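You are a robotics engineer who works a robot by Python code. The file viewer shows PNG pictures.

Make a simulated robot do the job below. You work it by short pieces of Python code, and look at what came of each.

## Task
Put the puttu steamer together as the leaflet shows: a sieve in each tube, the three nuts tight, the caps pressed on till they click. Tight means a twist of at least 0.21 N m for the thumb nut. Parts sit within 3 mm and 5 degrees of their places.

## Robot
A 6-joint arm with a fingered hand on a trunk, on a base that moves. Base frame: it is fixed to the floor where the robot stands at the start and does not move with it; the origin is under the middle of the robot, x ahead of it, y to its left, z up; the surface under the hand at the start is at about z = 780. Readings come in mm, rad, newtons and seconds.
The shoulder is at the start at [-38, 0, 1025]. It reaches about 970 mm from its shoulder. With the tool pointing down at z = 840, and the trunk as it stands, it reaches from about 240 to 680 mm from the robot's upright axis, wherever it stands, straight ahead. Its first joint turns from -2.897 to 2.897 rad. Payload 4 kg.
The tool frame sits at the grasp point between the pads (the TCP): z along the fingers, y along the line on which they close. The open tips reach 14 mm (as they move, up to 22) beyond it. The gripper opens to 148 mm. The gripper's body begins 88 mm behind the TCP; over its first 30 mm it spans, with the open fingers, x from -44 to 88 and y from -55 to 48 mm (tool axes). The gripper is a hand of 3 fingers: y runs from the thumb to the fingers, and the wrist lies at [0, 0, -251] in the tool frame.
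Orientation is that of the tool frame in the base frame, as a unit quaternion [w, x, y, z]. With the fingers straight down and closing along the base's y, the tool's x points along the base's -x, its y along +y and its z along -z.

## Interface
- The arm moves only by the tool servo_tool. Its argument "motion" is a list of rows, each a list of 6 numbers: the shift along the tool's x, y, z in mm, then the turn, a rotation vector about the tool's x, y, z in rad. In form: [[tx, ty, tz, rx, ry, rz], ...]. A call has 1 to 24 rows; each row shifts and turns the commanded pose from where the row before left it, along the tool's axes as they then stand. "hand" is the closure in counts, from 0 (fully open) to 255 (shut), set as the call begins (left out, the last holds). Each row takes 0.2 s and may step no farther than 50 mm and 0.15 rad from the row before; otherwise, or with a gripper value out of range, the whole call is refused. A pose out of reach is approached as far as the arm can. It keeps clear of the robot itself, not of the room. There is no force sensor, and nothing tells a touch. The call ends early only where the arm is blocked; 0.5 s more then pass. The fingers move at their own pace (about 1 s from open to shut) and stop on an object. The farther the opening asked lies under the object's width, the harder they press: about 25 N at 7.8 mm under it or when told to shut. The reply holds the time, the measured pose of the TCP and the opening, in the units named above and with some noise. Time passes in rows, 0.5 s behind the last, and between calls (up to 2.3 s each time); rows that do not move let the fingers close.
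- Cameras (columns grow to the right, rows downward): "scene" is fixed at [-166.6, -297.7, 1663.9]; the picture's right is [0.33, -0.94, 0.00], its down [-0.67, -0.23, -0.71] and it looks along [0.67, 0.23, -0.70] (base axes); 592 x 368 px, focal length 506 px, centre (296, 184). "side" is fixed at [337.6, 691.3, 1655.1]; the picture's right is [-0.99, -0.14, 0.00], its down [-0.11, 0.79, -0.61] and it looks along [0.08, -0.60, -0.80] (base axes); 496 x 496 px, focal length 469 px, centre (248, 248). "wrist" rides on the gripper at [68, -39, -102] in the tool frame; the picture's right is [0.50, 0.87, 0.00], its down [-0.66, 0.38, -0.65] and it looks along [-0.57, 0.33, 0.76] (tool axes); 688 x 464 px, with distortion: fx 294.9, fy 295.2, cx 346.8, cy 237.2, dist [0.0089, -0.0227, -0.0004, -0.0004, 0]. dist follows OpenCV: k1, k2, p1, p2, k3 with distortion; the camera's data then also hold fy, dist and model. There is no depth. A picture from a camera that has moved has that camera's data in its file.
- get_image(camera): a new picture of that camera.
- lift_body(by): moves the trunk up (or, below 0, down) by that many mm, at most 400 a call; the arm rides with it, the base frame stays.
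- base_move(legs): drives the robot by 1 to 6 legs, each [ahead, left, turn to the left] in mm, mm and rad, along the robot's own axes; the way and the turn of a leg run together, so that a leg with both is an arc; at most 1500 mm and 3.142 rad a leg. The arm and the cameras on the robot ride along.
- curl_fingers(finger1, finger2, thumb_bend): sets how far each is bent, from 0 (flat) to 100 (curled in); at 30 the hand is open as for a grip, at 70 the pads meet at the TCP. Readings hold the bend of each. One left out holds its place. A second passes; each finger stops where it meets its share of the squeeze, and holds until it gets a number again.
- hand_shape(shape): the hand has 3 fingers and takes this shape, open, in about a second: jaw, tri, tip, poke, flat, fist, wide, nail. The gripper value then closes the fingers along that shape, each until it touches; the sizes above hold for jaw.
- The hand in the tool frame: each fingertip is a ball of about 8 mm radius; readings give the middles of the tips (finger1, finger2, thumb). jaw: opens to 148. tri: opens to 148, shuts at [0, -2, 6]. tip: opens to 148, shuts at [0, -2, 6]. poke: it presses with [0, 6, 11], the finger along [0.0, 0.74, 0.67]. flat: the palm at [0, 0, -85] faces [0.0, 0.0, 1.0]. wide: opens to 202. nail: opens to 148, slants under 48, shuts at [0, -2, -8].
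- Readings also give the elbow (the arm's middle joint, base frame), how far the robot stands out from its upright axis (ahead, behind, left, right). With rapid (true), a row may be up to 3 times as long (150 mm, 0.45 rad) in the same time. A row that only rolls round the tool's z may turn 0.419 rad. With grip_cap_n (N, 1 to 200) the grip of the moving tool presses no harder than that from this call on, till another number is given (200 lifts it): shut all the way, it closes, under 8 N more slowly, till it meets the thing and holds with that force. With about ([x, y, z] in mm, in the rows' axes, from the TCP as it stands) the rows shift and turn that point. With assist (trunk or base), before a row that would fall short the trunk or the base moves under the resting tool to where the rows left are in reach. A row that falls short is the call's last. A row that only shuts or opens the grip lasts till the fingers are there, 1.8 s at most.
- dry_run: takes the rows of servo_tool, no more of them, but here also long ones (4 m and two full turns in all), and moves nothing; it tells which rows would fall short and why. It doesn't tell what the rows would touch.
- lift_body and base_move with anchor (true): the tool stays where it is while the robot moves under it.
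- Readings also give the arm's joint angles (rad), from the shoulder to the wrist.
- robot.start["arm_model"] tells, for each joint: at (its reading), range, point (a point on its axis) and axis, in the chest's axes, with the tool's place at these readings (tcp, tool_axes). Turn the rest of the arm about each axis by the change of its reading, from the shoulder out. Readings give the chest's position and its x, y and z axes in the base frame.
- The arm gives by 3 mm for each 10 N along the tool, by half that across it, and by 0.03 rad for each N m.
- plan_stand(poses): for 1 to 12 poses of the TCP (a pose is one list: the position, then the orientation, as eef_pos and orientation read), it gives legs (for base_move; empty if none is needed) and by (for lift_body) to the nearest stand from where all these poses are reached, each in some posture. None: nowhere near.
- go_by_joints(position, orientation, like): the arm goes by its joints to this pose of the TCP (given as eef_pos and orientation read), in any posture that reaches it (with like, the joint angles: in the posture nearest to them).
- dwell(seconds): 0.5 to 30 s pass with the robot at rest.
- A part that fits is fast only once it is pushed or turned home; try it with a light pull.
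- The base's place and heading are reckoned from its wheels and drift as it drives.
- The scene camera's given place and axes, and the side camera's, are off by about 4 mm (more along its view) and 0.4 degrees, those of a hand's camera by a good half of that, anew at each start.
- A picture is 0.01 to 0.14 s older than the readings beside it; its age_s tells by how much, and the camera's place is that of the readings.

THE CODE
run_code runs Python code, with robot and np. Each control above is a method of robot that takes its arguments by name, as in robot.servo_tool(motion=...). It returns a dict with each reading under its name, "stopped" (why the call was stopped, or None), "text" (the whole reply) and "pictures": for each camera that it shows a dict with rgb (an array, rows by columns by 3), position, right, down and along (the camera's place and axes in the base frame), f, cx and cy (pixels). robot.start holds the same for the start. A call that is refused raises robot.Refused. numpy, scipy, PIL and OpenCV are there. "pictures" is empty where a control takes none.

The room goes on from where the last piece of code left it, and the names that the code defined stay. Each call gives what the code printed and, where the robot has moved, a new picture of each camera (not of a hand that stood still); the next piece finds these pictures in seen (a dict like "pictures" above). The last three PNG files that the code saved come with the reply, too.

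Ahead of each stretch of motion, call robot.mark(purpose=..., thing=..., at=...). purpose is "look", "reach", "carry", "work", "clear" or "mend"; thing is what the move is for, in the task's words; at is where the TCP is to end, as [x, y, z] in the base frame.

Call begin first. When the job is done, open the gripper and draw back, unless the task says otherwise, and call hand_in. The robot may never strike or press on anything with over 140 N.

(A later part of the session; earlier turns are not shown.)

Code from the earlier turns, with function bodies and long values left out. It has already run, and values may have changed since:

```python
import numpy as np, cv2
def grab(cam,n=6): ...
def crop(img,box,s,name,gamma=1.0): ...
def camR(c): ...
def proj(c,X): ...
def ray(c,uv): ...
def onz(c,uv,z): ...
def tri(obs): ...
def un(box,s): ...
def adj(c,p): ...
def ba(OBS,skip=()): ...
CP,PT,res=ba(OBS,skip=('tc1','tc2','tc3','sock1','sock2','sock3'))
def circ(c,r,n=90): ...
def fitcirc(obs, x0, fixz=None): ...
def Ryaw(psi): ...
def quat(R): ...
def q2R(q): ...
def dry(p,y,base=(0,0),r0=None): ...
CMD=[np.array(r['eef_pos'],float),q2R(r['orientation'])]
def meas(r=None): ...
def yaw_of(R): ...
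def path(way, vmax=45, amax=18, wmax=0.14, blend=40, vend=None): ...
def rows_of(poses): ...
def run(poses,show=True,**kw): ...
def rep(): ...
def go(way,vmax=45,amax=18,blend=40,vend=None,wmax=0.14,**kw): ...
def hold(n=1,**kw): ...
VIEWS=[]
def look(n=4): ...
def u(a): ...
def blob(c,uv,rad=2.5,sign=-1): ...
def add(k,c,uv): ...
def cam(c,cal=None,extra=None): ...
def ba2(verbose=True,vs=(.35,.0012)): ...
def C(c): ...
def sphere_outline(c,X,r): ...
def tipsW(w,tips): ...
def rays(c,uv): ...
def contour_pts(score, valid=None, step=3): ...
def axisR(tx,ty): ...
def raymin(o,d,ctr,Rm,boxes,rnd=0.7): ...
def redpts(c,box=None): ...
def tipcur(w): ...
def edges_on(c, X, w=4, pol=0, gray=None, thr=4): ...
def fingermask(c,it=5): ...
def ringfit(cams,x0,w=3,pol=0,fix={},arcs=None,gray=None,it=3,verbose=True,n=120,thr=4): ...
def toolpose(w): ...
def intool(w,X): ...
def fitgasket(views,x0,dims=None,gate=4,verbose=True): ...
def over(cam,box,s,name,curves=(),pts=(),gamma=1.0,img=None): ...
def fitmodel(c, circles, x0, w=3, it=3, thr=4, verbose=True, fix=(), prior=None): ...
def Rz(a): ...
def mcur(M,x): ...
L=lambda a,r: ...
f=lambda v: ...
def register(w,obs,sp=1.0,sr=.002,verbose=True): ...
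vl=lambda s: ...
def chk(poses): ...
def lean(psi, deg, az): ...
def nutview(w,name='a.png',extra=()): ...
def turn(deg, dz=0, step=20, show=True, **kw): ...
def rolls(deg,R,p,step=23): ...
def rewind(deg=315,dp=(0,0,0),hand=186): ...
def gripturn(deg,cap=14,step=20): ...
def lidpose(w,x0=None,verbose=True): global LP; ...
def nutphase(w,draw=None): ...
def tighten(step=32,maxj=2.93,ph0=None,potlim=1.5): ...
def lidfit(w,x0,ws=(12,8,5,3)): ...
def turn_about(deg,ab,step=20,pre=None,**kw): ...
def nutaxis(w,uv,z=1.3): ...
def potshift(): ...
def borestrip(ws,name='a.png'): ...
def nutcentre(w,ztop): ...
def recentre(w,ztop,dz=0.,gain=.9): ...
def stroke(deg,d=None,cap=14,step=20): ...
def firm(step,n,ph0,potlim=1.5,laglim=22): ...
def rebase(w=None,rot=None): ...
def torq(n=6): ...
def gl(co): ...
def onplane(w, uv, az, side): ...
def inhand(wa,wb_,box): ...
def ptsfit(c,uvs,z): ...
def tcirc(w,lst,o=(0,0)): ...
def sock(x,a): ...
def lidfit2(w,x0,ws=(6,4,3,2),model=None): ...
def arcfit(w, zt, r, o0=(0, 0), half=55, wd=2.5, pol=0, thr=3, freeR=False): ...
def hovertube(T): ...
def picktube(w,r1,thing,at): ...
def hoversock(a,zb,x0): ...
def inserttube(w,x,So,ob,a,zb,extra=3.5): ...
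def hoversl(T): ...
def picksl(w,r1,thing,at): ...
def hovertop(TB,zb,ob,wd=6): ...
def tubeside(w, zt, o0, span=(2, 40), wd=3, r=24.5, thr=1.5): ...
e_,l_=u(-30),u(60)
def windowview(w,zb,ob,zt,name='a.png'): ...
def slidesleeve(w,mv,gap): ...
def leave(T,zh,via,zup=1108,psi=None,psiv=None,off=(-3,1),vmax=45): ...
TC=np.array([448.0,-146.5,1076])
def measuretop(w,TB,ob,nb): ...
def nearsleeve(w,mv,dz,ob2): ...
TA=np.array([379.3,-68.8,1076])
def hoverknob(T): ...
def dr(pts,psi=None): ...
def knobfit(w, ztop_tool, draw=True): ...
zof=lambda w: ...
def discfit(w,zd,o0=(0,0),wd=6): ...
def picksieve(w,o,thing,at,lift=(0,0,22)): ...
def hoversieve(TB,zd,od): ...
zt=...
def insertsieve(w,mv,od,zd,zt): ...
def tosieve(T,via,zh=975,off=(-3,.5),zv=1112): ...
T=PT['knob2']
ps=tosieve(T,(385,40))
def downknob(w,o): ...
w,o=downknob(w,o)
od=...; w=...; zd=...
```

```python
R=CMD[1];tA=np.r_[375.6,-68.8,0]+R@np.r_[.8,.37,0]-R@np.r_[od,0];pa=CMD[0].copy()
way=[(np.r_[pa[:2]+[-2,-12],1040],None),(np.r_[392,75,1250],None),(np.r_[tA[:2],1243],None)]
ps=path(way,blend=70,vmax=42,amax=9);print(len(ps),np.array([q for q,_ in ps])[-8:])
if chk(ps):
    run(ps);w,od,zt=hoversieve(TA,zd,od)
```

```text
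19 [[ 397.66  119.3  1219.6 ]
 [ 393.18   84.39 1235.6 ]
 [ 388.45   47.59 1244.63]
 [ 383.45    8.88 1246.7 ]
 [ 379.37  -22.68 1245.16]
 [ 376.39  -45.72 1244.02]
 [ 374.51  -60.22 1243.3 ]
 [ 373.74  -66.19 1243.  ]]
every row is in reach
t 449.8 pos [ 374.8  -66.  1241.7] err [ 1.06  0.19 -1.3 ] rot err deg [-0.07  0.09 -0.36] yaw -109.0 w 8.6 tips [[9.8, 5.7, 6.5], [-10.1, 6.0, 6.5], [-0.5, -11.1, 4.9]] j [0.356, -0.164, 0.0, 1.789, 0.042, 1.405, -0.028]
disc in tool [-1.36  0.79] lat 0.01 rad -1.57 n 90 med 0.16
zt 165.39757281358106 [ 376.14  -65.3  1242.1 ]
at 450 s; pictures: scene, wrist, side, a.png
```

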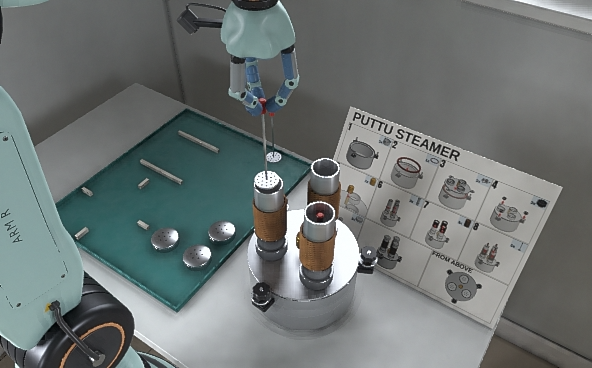

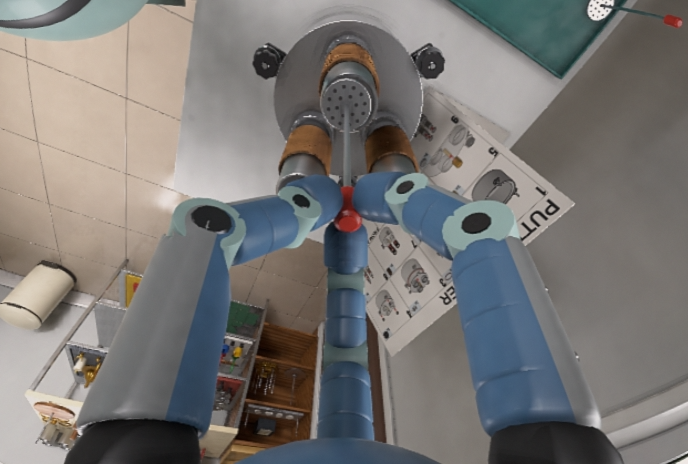

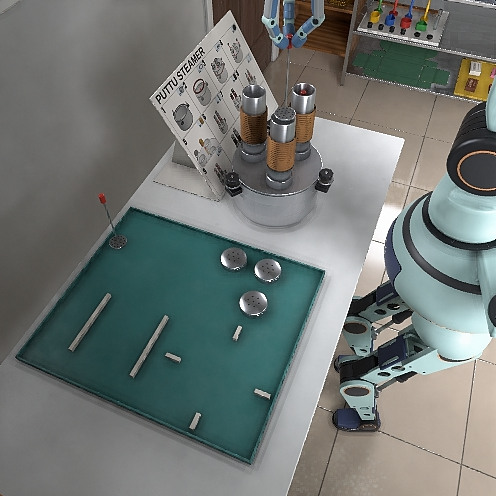

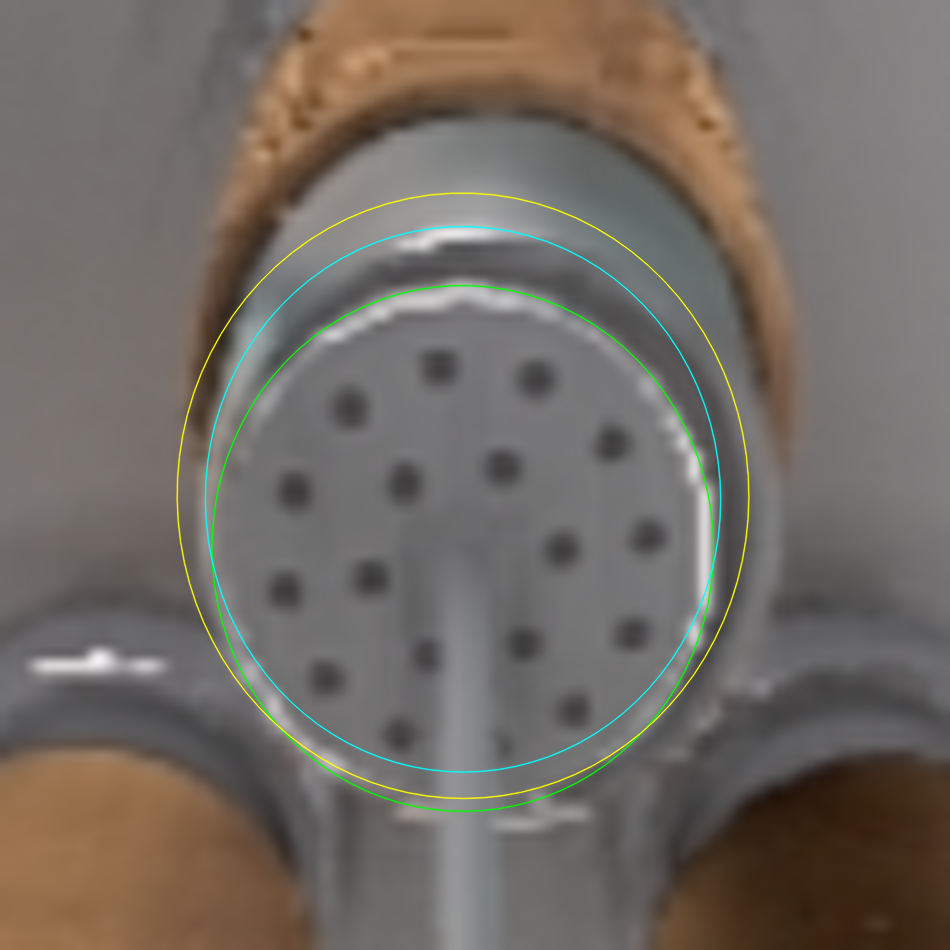

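```python
R=toolpose(w)[1];t=CMD[0]+R@np.r_[2.2*l_-2.1*e_,0];t[2]=CMD[0][2]-6.5
go([(t,None)],vmax=6,amax=5)
w,od,zt=hoversieve(TA,zd,od)
```

```text
t 450.8 pos [ 377.3  -68.1 1234.6] err [ 1.   -0.27 -1.9 ] rot err deg [-0.13  0.19 -0.36] yaw -109.0 w 8.6 tips [[9.8, 5.7, 6.5], [-10.1, 6.0, 6.5], [-0.5, -11.1, 4.9]] j [0.36, -0.155, 0.0, 1.799, 0.042, 1.386, -0.033]
disc in tool [-1.03  0.94] lat 0.29 rad -1.36 n 90 med 0.14
zt 158.8784450523308 [ 377.98  -70.16 1236.16]
at 451 s; pictures: scene, wrist, side, a.png
```

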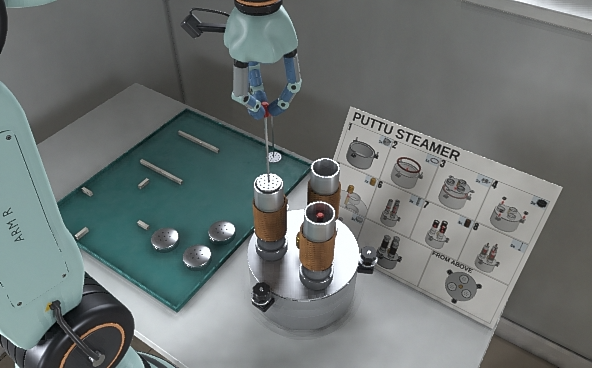

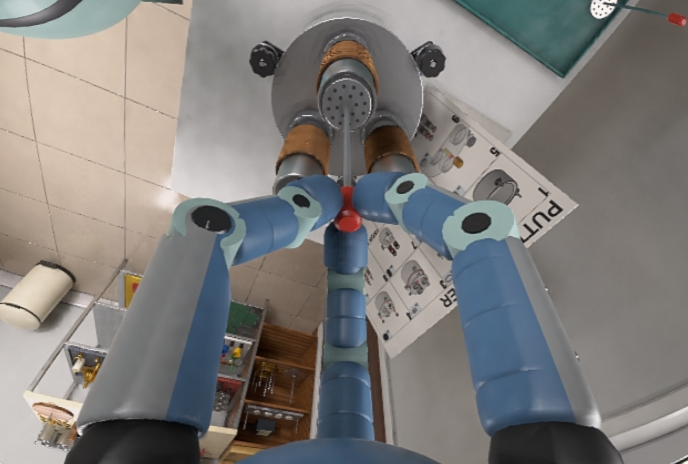

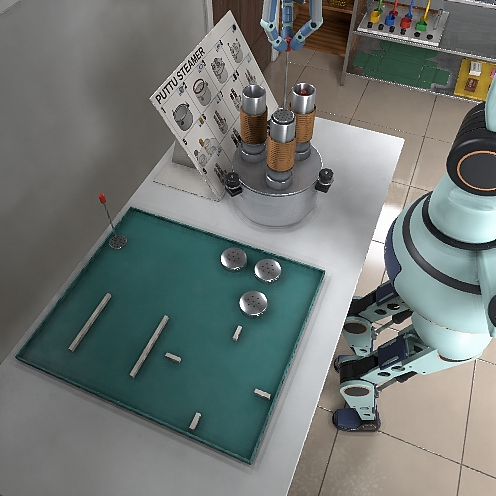

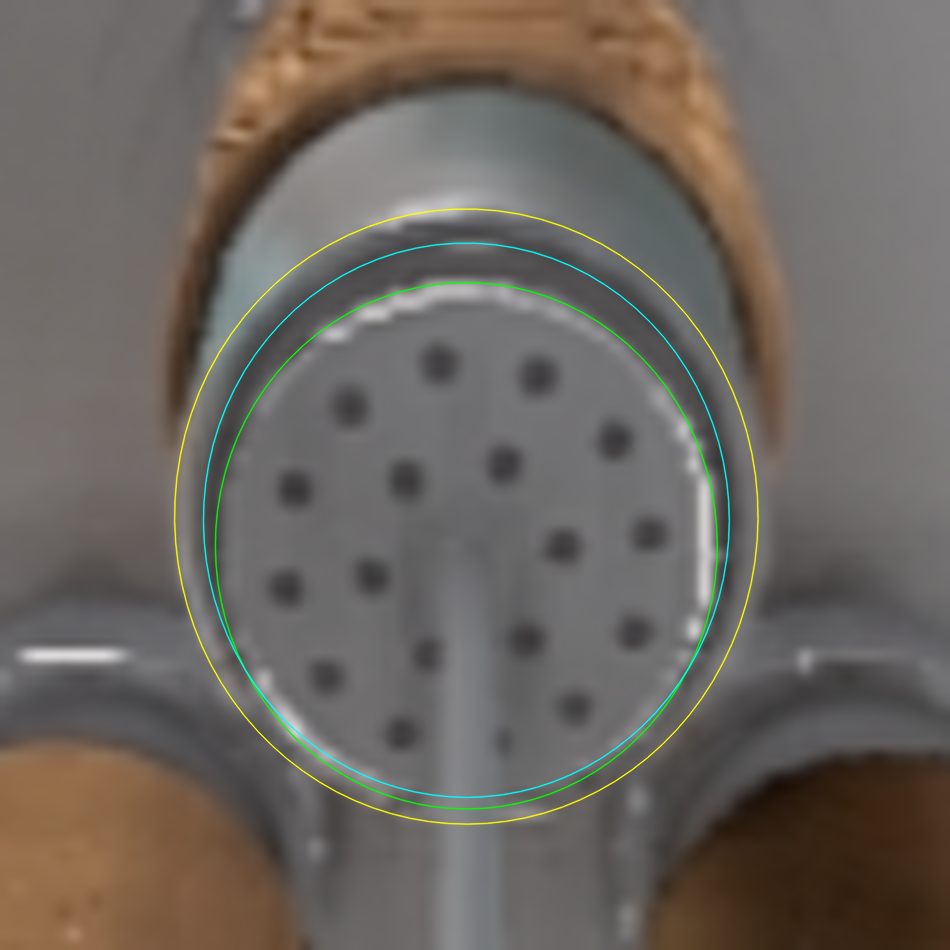

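```python
def insertsieve(w,mv,od,zd,zt):
    R=toolpose(w)[1];t=CMD[0]+R@np.r_[mv,0];t[2]=CMD[0][2];gap=zt-zd-2
    run([(t+[0,0,-z_],CMD[1]) for z_ in (gap*.4,gap-.5,gap+3,gap+7,gap+13)])
    w1=look(4);sh=inhand(w,w1,(330,200,366,238));sd=inhand(w,w1,(335,88,361,118));print(sh,sd)
    over(C(w1),(300,50,395,145),7,'a.png',tcirc(w1,[(zd,20.6),(zof(w1)-1076.5,24.4)],od),gamma=.8)
    if np.abs(sh).max()<1.5 and np.abs(sd).max()<3:
        t2=t+R@np.r_[od*.7,0];t2[2]=1090.2
        go([(t2,None)],vmax=24,amax=7)
        w1=look(4);print(zof(w1),inhand(w,w1,(335,205,362,235)))
        over(C(w1),(280,130,415,270),6,'b.png',tcirc(w1,[(zof(w1)-1076.5,24.4),(zof(w1)-1076.5,22)]),gamma=.8)
    return w1
w=insertsieve(w,.1*l_+.4*e_,od,zd,zt)
```

```text
t 452.0 pos [ 378.7  -66.9 1218.8] err [ 2.38  0.52 -0.44] rot err deg [-0.04  0.25 -0.36] yaw -109.0 w 8.7 tips [[9.5, 5.2, 4.9], [-10.1, 4.7, 5.3], [-1.2, -10.6, 4.9]] j [0.353, -0.15, 0.0, 1.84, 0.04, 1.339, -0.026]
[0.64 0.91] [-0.99 -1.38]
t 454.1 pos [ 378.4  -69.6 1089.3] err [ 1.69 -1.28 -0.9 ] rot err deg [-0.04  0.25 -0.36] yaw -109.0 w 7.0 tips [[7.3, 4.7, 5.3], [-8.6, 4.6, 3.9], [0.1, -8.9, 4.9]] j [0.34, -0.042, 0.0, 2.108, 0.047, 0.962, -0.033]
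1089.6075774153855 [ 4.29 -1.28]
at 454 s; pictures: scene, wrist, side, a.png, b.png
```

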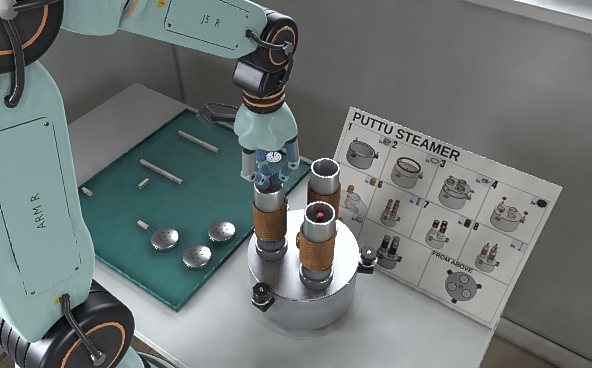

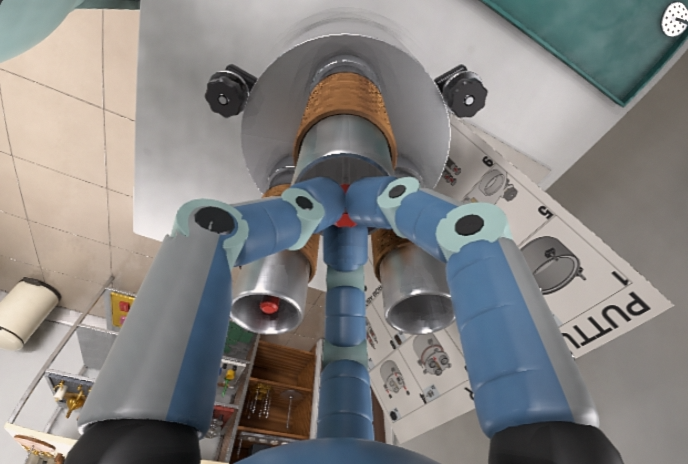

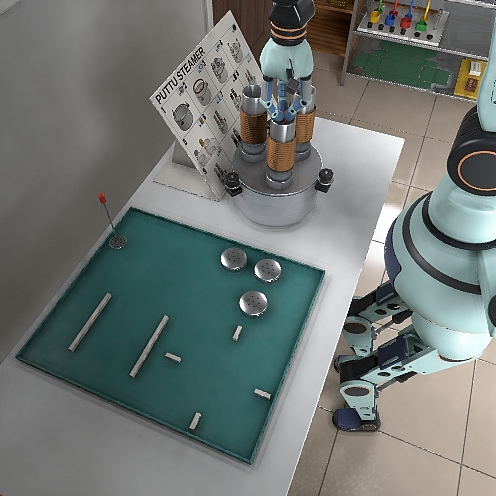

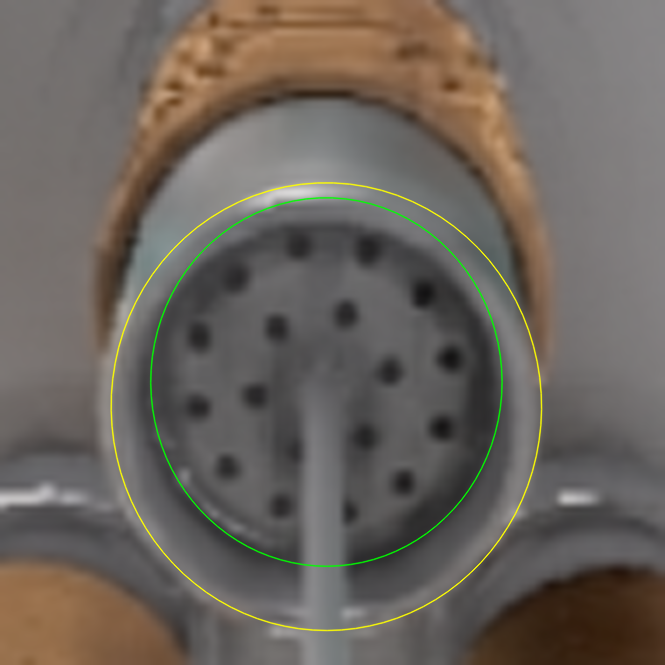

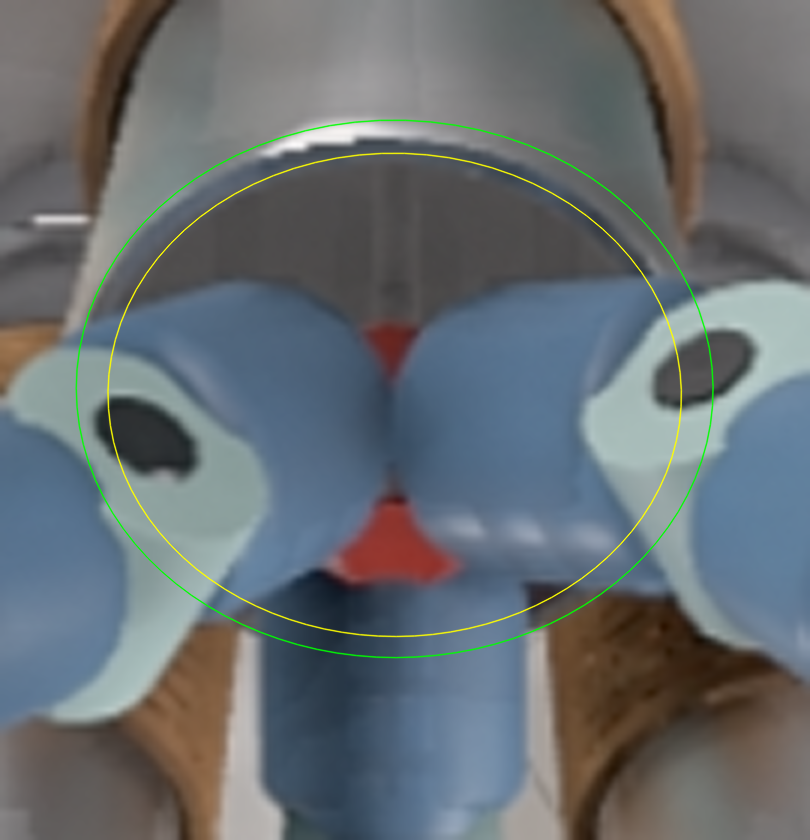

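```python
T=PT['knob3'];pa,Ra=CMD[0].copy(),CMD[1].copy()
ps=path([(np.r_[pa[:2],1120],Ra),(np.r_[520,0,1092],Ra),(np.r_[T[:2]+[-8,.5],998],Ra),(np.r_[T[:2]+[-3,.5],972],Ra)],blend=20);print(len(ps),np.array([q for q,_ in ps]))
if chk(ps):
    robot.mark(purpose='clear',thing='second sieve',at=[379,-69,1120])
    hold(1,hand=224)
    robot.mark(purpose='reach',thing='third sieve',at=[739,66,946])
    run(ps[:2],show=False);run(ps[2:],hand=206)
    w=look(5);o=knobfit(w,zof(w)-947.7)
    s=grab('scene',6);s['name']='scene';d=grab('side',6);d['name']='side'
    over(C(s),(240,145,360,265),7,'b.png',[]);over(C(d),(230,70,330,170),7,'c.png',[])
```

```text
13 [[ 376.71  -68.32 1101.94]
 [ 386.28  -63.75 1117.79]
 [ 423.24  -46.13 1110.91]
 [ 460.5   -28.37 1103.63]
 [ 497.75  -10.61 1096.35]
 [ 534.81    4.68 1085.37]
 [ 571.57   16.36 1068.99]
 [ 608.34   28.02 1052.59]
 [ 645.1    39.69 1036.19]
 [ 681.86   51.35 1019.79]
 [ 718.63   63.01 1003.38]
 [ 733.48   66.84  983.52]
 [ 735.69   66.84  972.  ]]
every row is in reach
t 455.4 pos [ 378.2  -69.6 1089.7] err [ 1.49 -1.28 -0.5 ] rot err deg [-0.13  0.19 -0.36] yaw -109.0 w 17.2 tips [[13.8, 8.6, 5.4], [-14.0, 7.2, 6.2], [0.6, -15.8, 5.9]] j [0.34, -0.042, 0.0, 2.108, 0.047, 0.962, -0.033]
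t 459.0 pos [735.2  63.3 971. ] err [-0.49 -3.54 -1.  ] rot err deg [-0.04  0.25 -0.36] yaw -109.0 w 29.7 tips [[19.6, 10.8, 5.8], [-21.0, 10.8, 5.2], [0.1, -22.9, 6.5]] j [-0.024, 1.068, 0.0, 0.55, -0.005, 1.407, 0.358]
knob in tool [1.85 1.63] width px 24.8
at 459 s; pictures: scene, wrist, side, a.png, b.png, c.png
```

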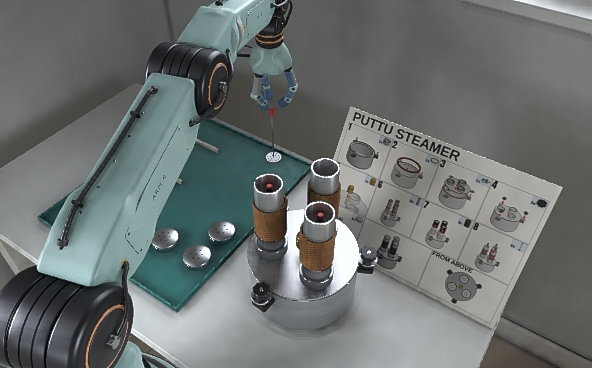

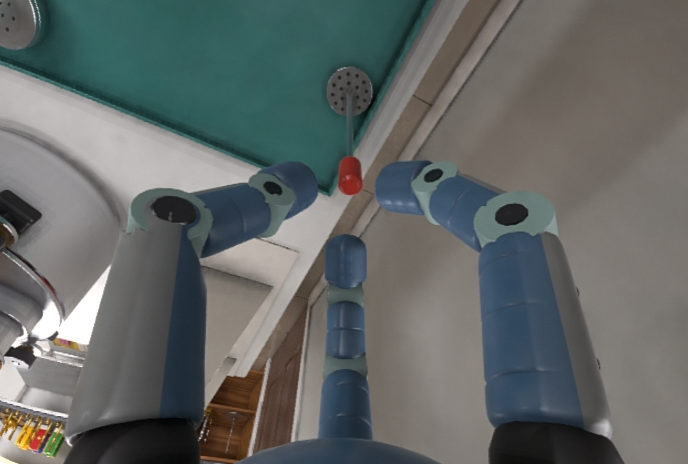

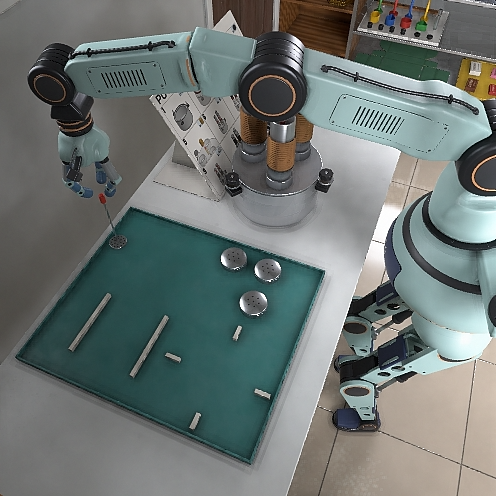

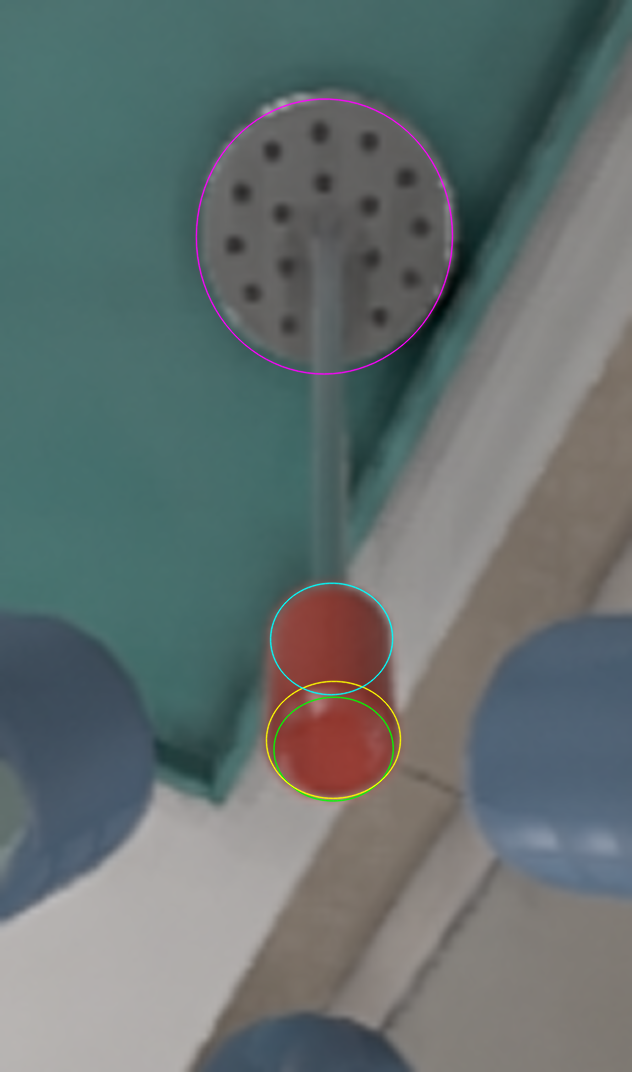

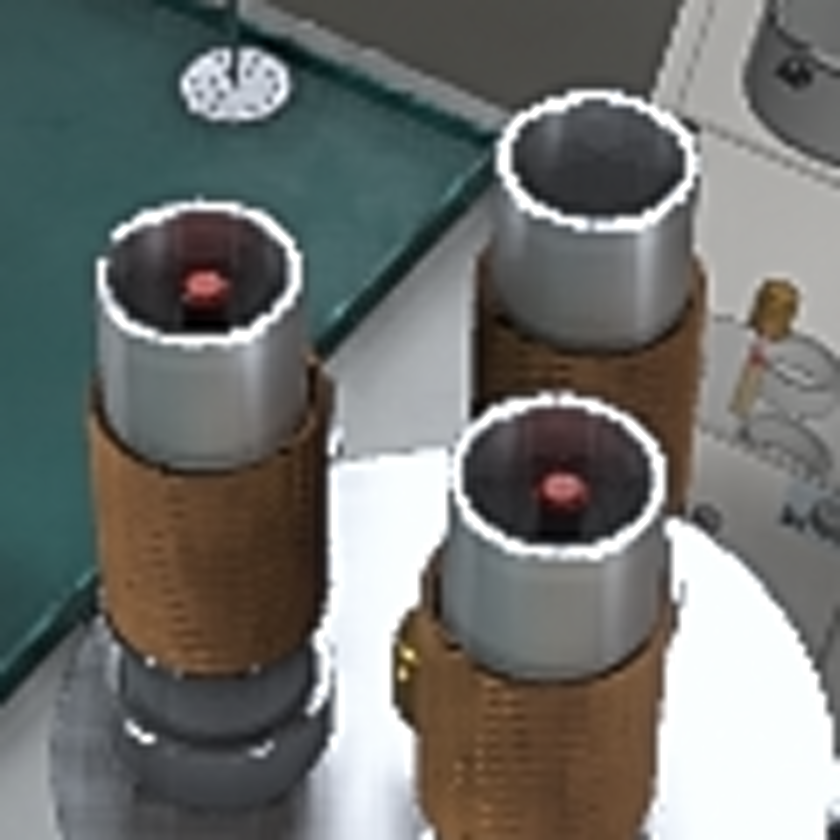

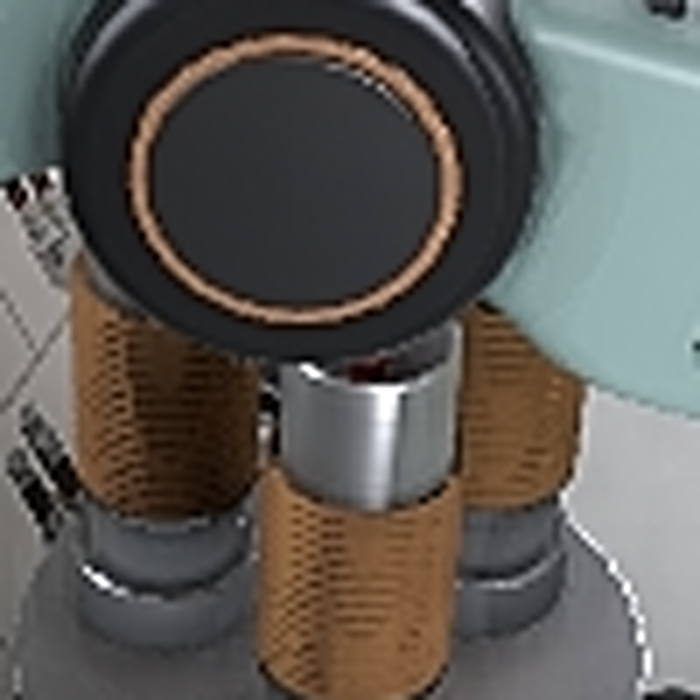

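```python
w,o=downknob(w,o)
if np.linalg.norm(o)<3:
    w0,w,zd,od=picksieve(w,o*.7 if np.linalg.norm(o)>1 else o*0,'third sieve',[448,-147,1090],lift=(-1,0,22))
```

```text
t 460.2 pos [738.1  66.4 944.8] err [ 0.85 -1.55 -2.  ] rot err deg [-0.13  0.19 -0.36] yaw -109.0 w 29.7 tips [[19.6, 10.8, 5.8], [-21.0, 10.8, 5.2], [0.1, -22.9, 6.5]] j [-0.028, 1.105, 0.0, 0.545, -0.005, 1.372, 0.36]
knob in tool [-0.94 -0.51] width px 25.8
945.1466049016799 [-1.24 -1.03]
t 462.4 pos [735.9  65.1 944.6] err [-0.39 -2.26 -2.2 ] rot err deg [-0.13  0.19 -0.36] yaw -109.0 w 9.1 tips [[10.9, 5.6, 4.7], [-11.4, 5.9, 4.5], [-0.2, -9.8, 5.4]] j [-0.026, 1.1, 0.0, 0.557, -0.005, 1.367, 0.358]
disc in tool [ 1.14 -0.15] lat 0.44 rad 1.07 n 90 med 0.09
t 463.4 pos [738.6  65.9 966.8] err [ 3.31 -1.46 -2.  ] rot err deg [-0.13  0.19 -0.36] yaw -109.0 w 9.1 tips [[10.9, 5.6, 4.7], [-11.4, 5.9, 4.5], [-0.2, -9.8, 5.4]] j [-0.026, 1.087, 0.0, 0.52, -0.005, 1.415, 0.36]
disc in tool [ 1.43 -1.26] lat -0.38 rad 1.87 n 90 med 0.08
at 463 s; pictures: scene, wrist, side, a.png, b.png
```

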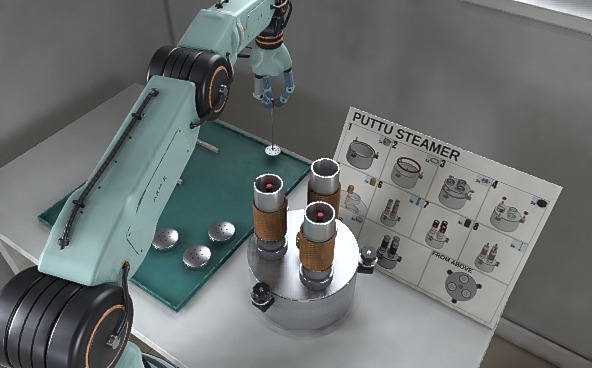

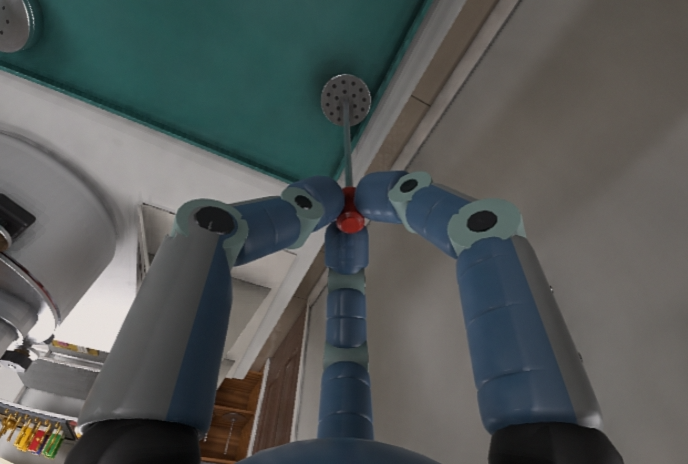

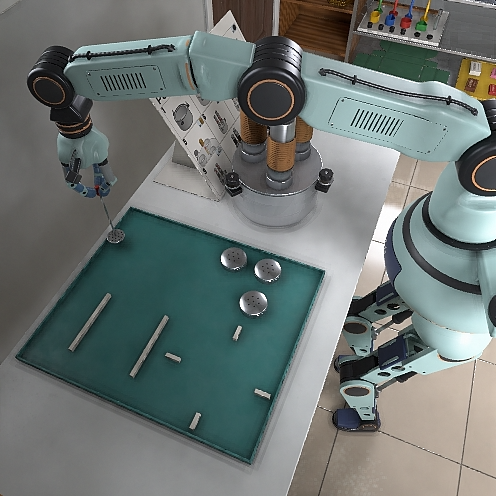

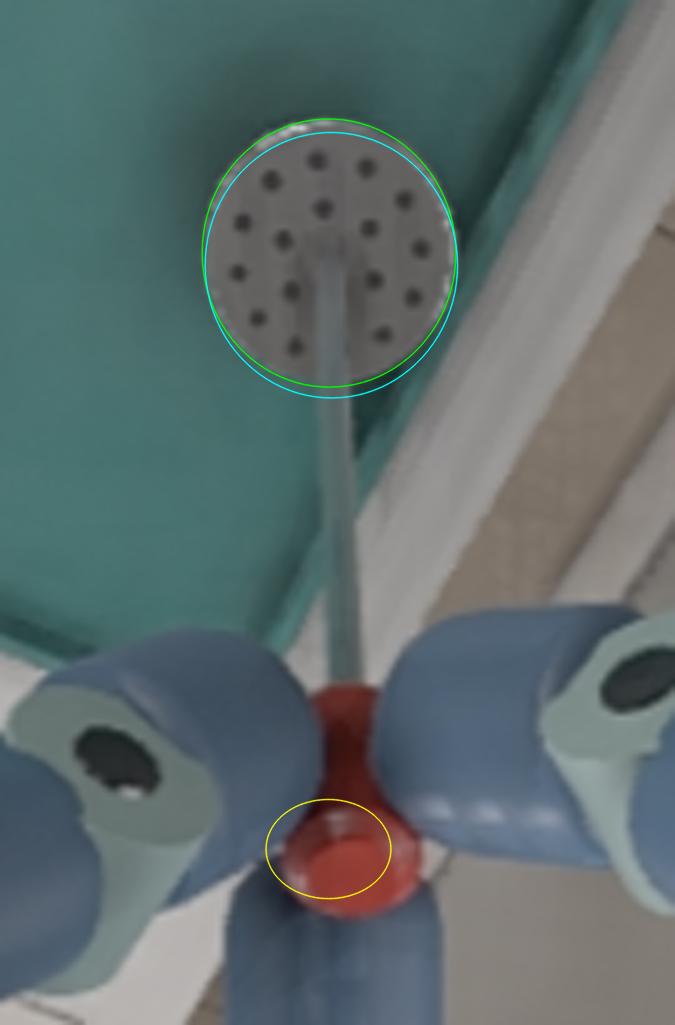

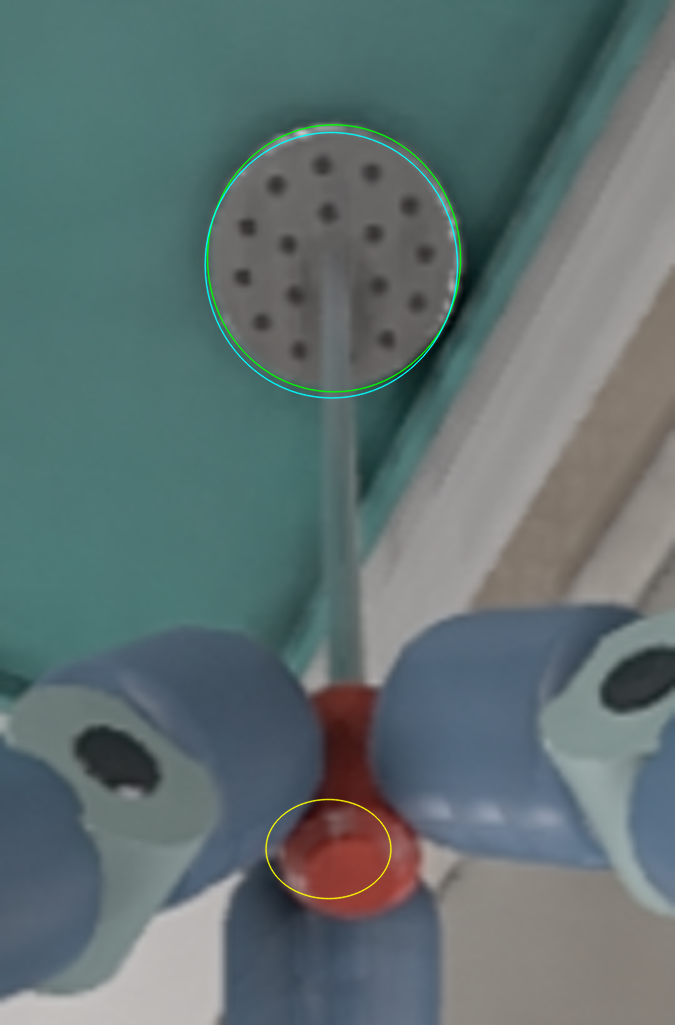

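```python
R=CMD[1];tC=np.r_[444.6,-146.85,0]+R@np.r_[.34,.24,0]-R@np.r_[od,0]+[1,-.5,0];pa=CMD[0].copy();print(tC)
way=[(np.r_[700,58,1020],None),(np.r_[505,-40,1250],None),(np.r_[tC[:2],1241],None)]
ps=path(way,blend=60,vmax=42,amax=9);print(len(ps),np.array([q for q,_ in ps])[-8:])
if chk(ps):
    run(ps);w,od,zt=hoversieve(TC,zd,od)
```

```text
[ 446.68 -148.86    0.  ]
17 [[ 547.37  -18.71 1200.03]
 [ 523.67  -33.12 1225.54]
 [ 501.79  -54.73 1240.96]
 [ 481.78  -83.73 1246.04]
 [ 466.98 -110.96 1244.13]
 [ 456.23 -131.03 1242.47]
 [ 449.46 -143.66 1241.43]
 [ 446.68 -148.86 1241.  ]]
every row is in reach
t 467.1 pos [ 447.9 -150.  1240.6] err [ 1.22 -1.14 -0.4 ] rot err deg [-0.07  0.09 -0.36] yaw -109.0 w 9.4 tips [[10.9, 5.6, 4.7], [-11.4, 5.9, 4.5], [-0.2, -9.8, 5.4]] j [0.482, 0.106, 0.0, 1.477, 0.056, 1.45, -0.154]
disc in tool [-0.63 -0.04] lat -0.35 rad -0.52 n 90 med 0.16
zt 164.27358930074274 [ 450.21 -149.98 1240.95]
at 467 s; pictures: scene, wrist, side, a.png
```

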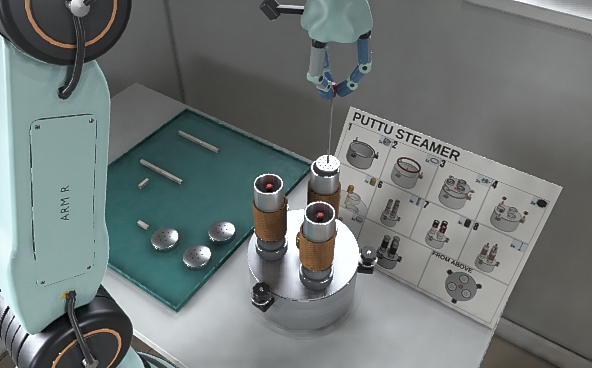

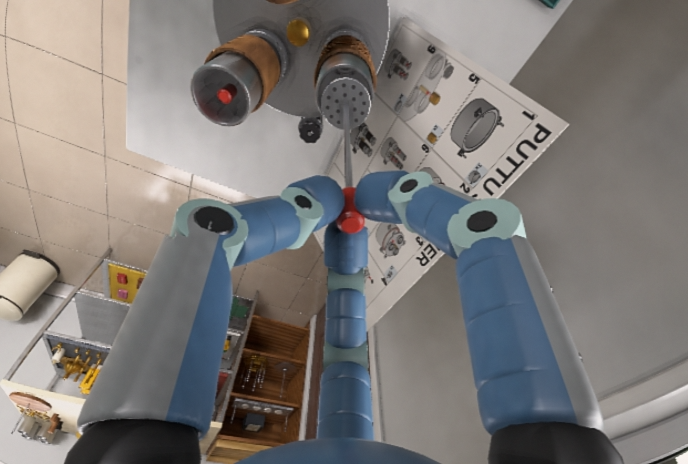

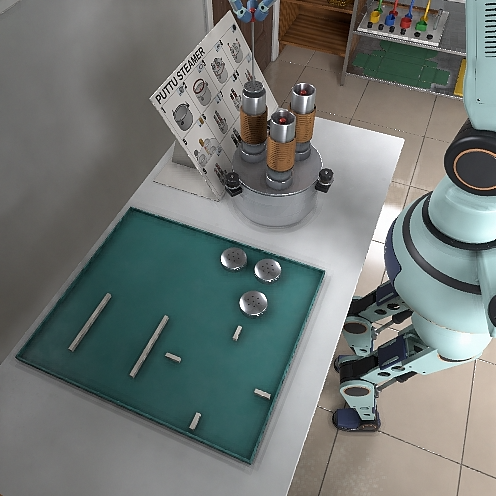

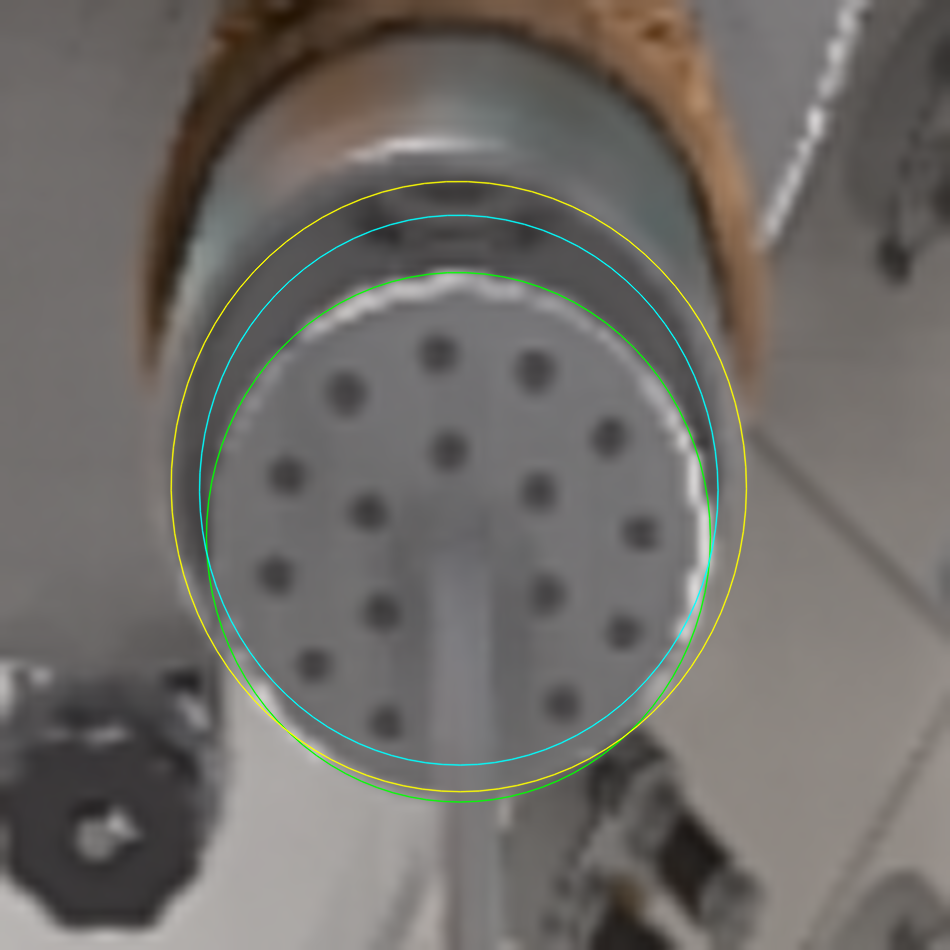

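```python
R=toolpose(w)[1];t=CMD[0]+R@np.r_[-.85*l_+3.0*e_,0];t[2]=CMD[0][2]-5
go([(t,None)],vmax=6,amax=5)
w,od,zt=hoversieve(TC,zd,od)
```

```text
t 467.9 pos [ 446.6 -147.  1233.8] err [ 1.33 -0.92 -2.2 ] rot err deg [-0.13  0.19 -0.36] yaw -109.0 w 9.5 tips [[10.9, 5.6, 4.7], [-11.4, 5.9, 4.5], [-0.2, -9.8, 5.4]] j [0.476, 0.099, 0.0, 1.503, 0.054, 1.435, -0.15]
disc in tool [-0.27 -0.17] lat -0.28 rad -0.15 n 90 med 0.14
zt 157.54936998511812 [ 448.28 -146.76 1234.3 ]
at 468 s; pictures: scene, wrist, side, a.png
```

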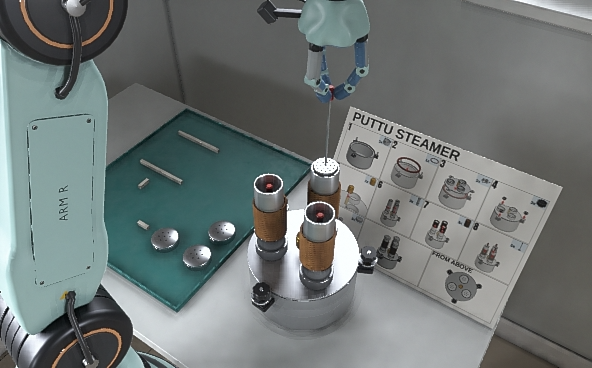

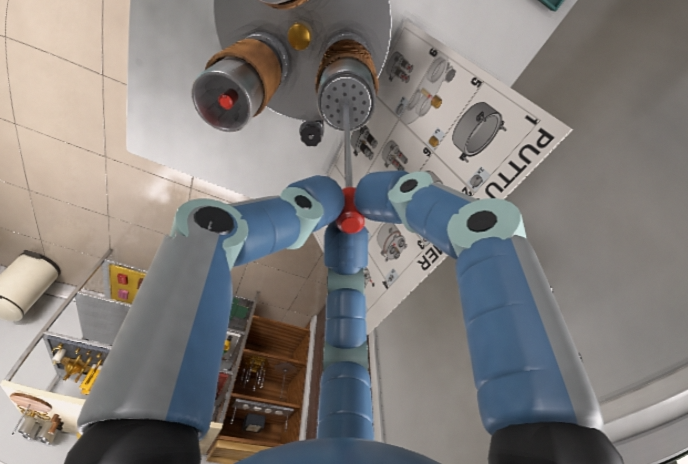

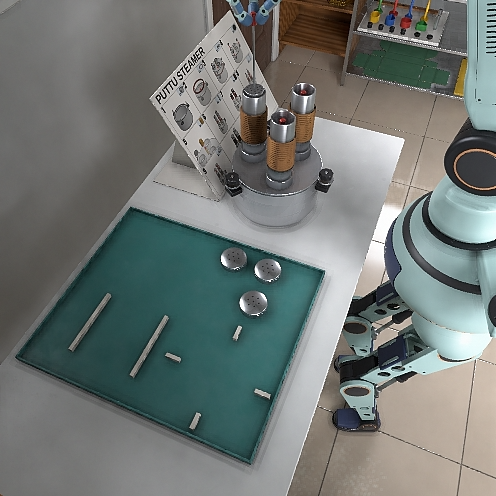

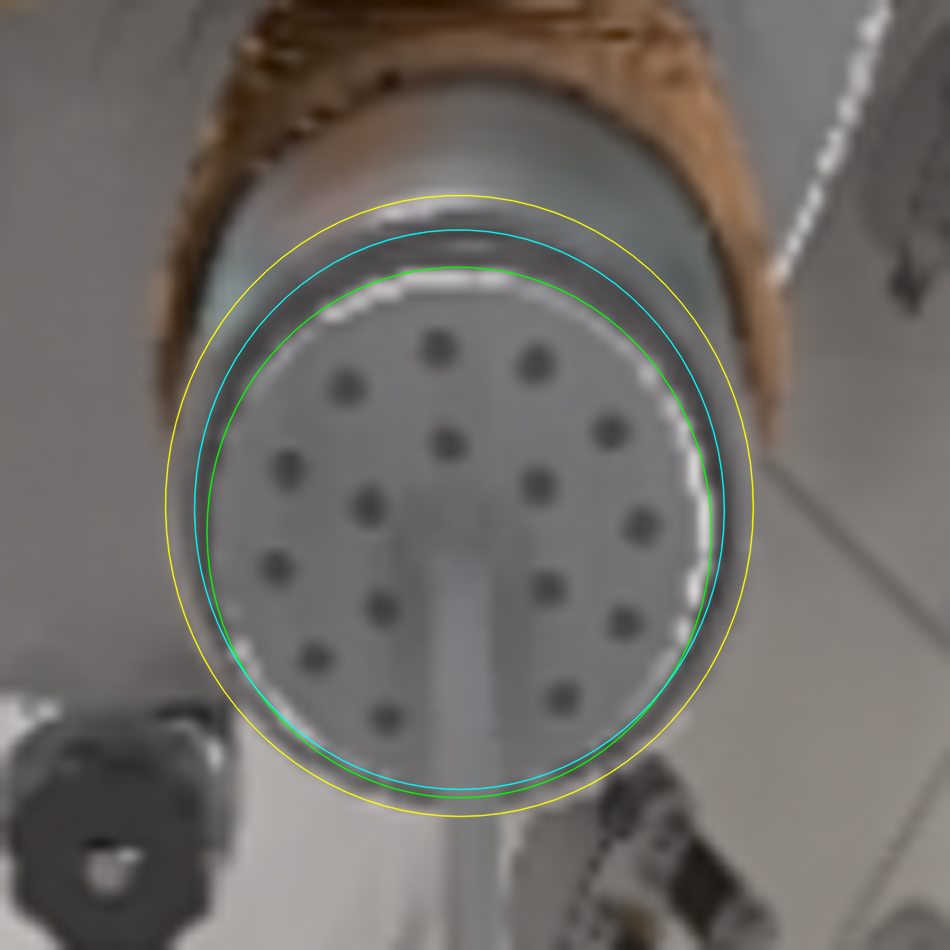

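```python
w=insertsieve(w,.1*l_-.1*e_,od,zd,zt)
```

```text
t 469.1 pos [ 448.2 -146.1 1218. ] err [ 2.82  0.06 -1.46] rot err deg [-0.13  0.19 -0.36] yaw -109.0 w 9.5 tips [[10.9, 5.6, 4.7], [-11.4, 5.9, 4.5], [-0.2, -9.8, 5.4]] j [0.473, 0.101, 0.0, 1.545, 0.054, 1.388, -0.148]
[-0.06  0.14] [-0.44  0.21]
t 471.3 pos [ 445.8 -146.8 1088.1] err [ 0.59 -0.5  -2.1 ] rot err deg [-0.13  0.19 -0.36] yaw -109.0 w 9.5 tips [[9.8, 7.3, 4.8], [-11.4, 5.9, 4.5], [-0.2, -9.8, 5.4]] j [0.459, 0.187, 0.0, 1.815, 0.061, 1.033, -0.155]
1088.4552595267257 [0.17 0.28]
at 471 s; pictures: scene, wrist, side, a.png, b.png
```

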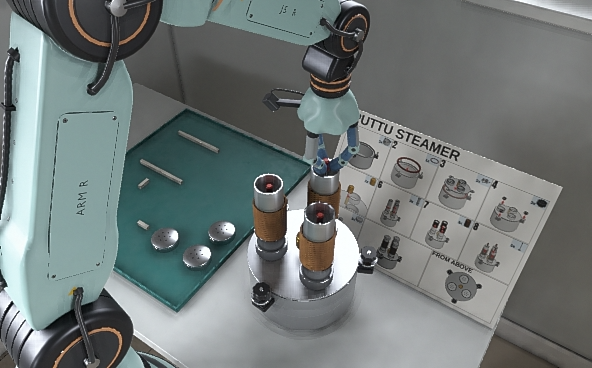

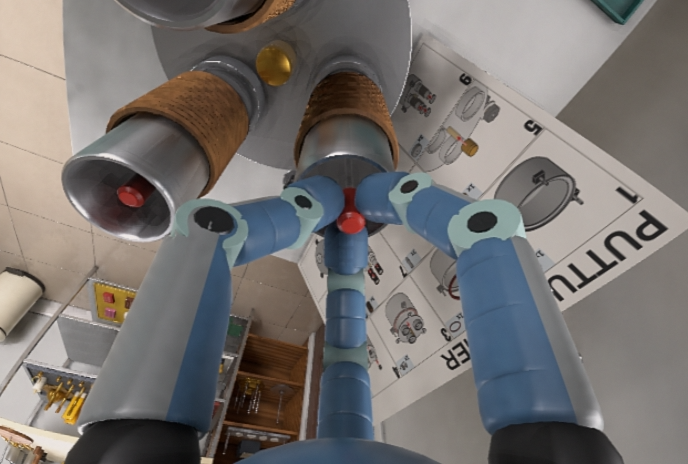

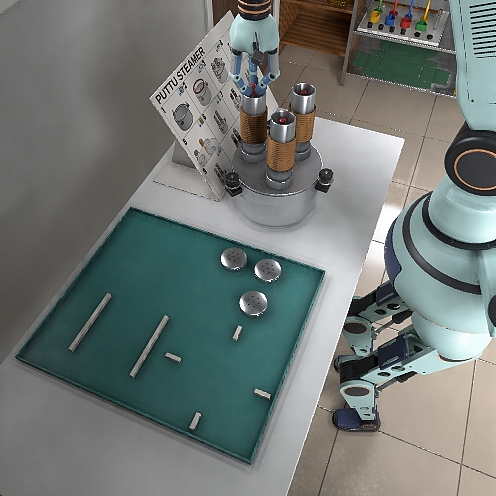

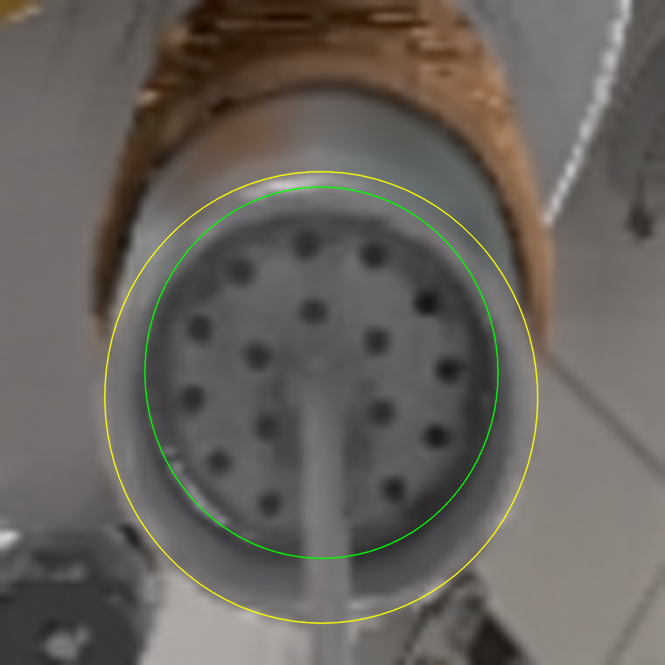

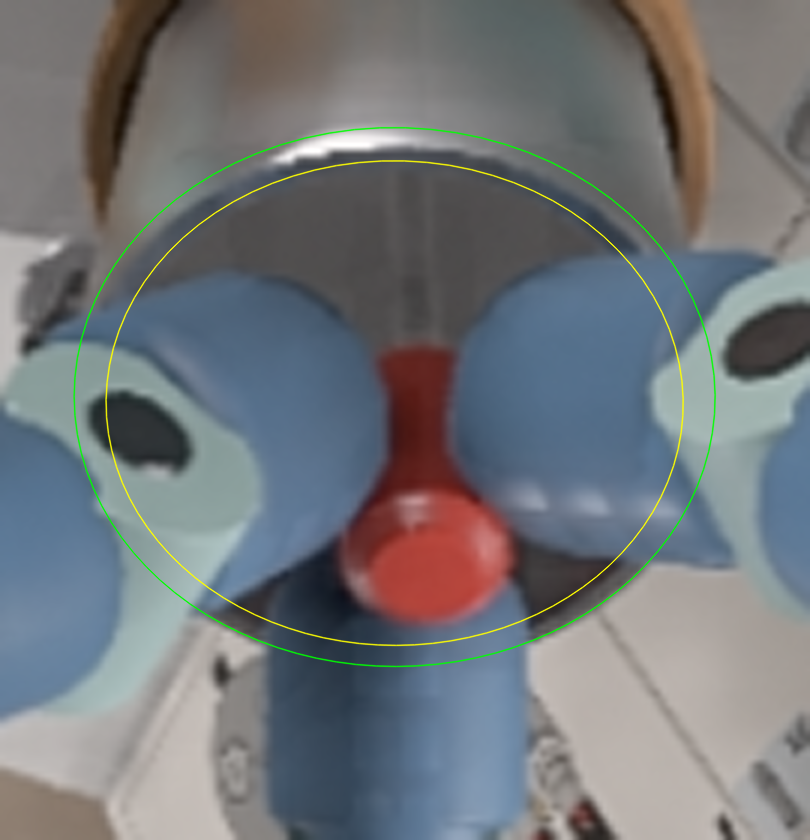

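```python
v=VIEWS[138];c=C(v)
cv=[]
for k in('cap1','cap2','cap3'):
    cv+=[circ(np.r_[PT[k][:2],z_],r_) for z_,r_ in((791.3,28),(804,28))]
over(c,(0,0,400,300),3.2,'a.png',cv,gamma=.7)
for uv in((50,186),(205,236),(400,292),(22,30),(38,150)):
    print(uv,[np.round(onz(c,np.array(uv,float),z_)[:2],1) for z_ in (791.3,799)])
v=VIEWS[146];c=C(v)
over(c,(0,0,260,260),4,'b.png',cv,gamma=.7);
s=grab('scene',6);s['name']='scene'
over(C(s),(140,210,250,285),11,'c.png',cv);
```

```text
(50, 186) [array([258.1,  82. ]), array([266.1,  88.4])]
(205, 236) [array([375.9,  52. ]), array([379.4,  59.5])]
(400, 292) [array([573.6,  10.4]), array([569.6,  19.5])]
(22, 30) [array([282.6, 196.6]), array([289.7, 198.6])]
(38, 150) [array([262.2, 114.3]), array([270. , 119.4])]
at 471 s; pictures: a.png, b.png, c.png
```

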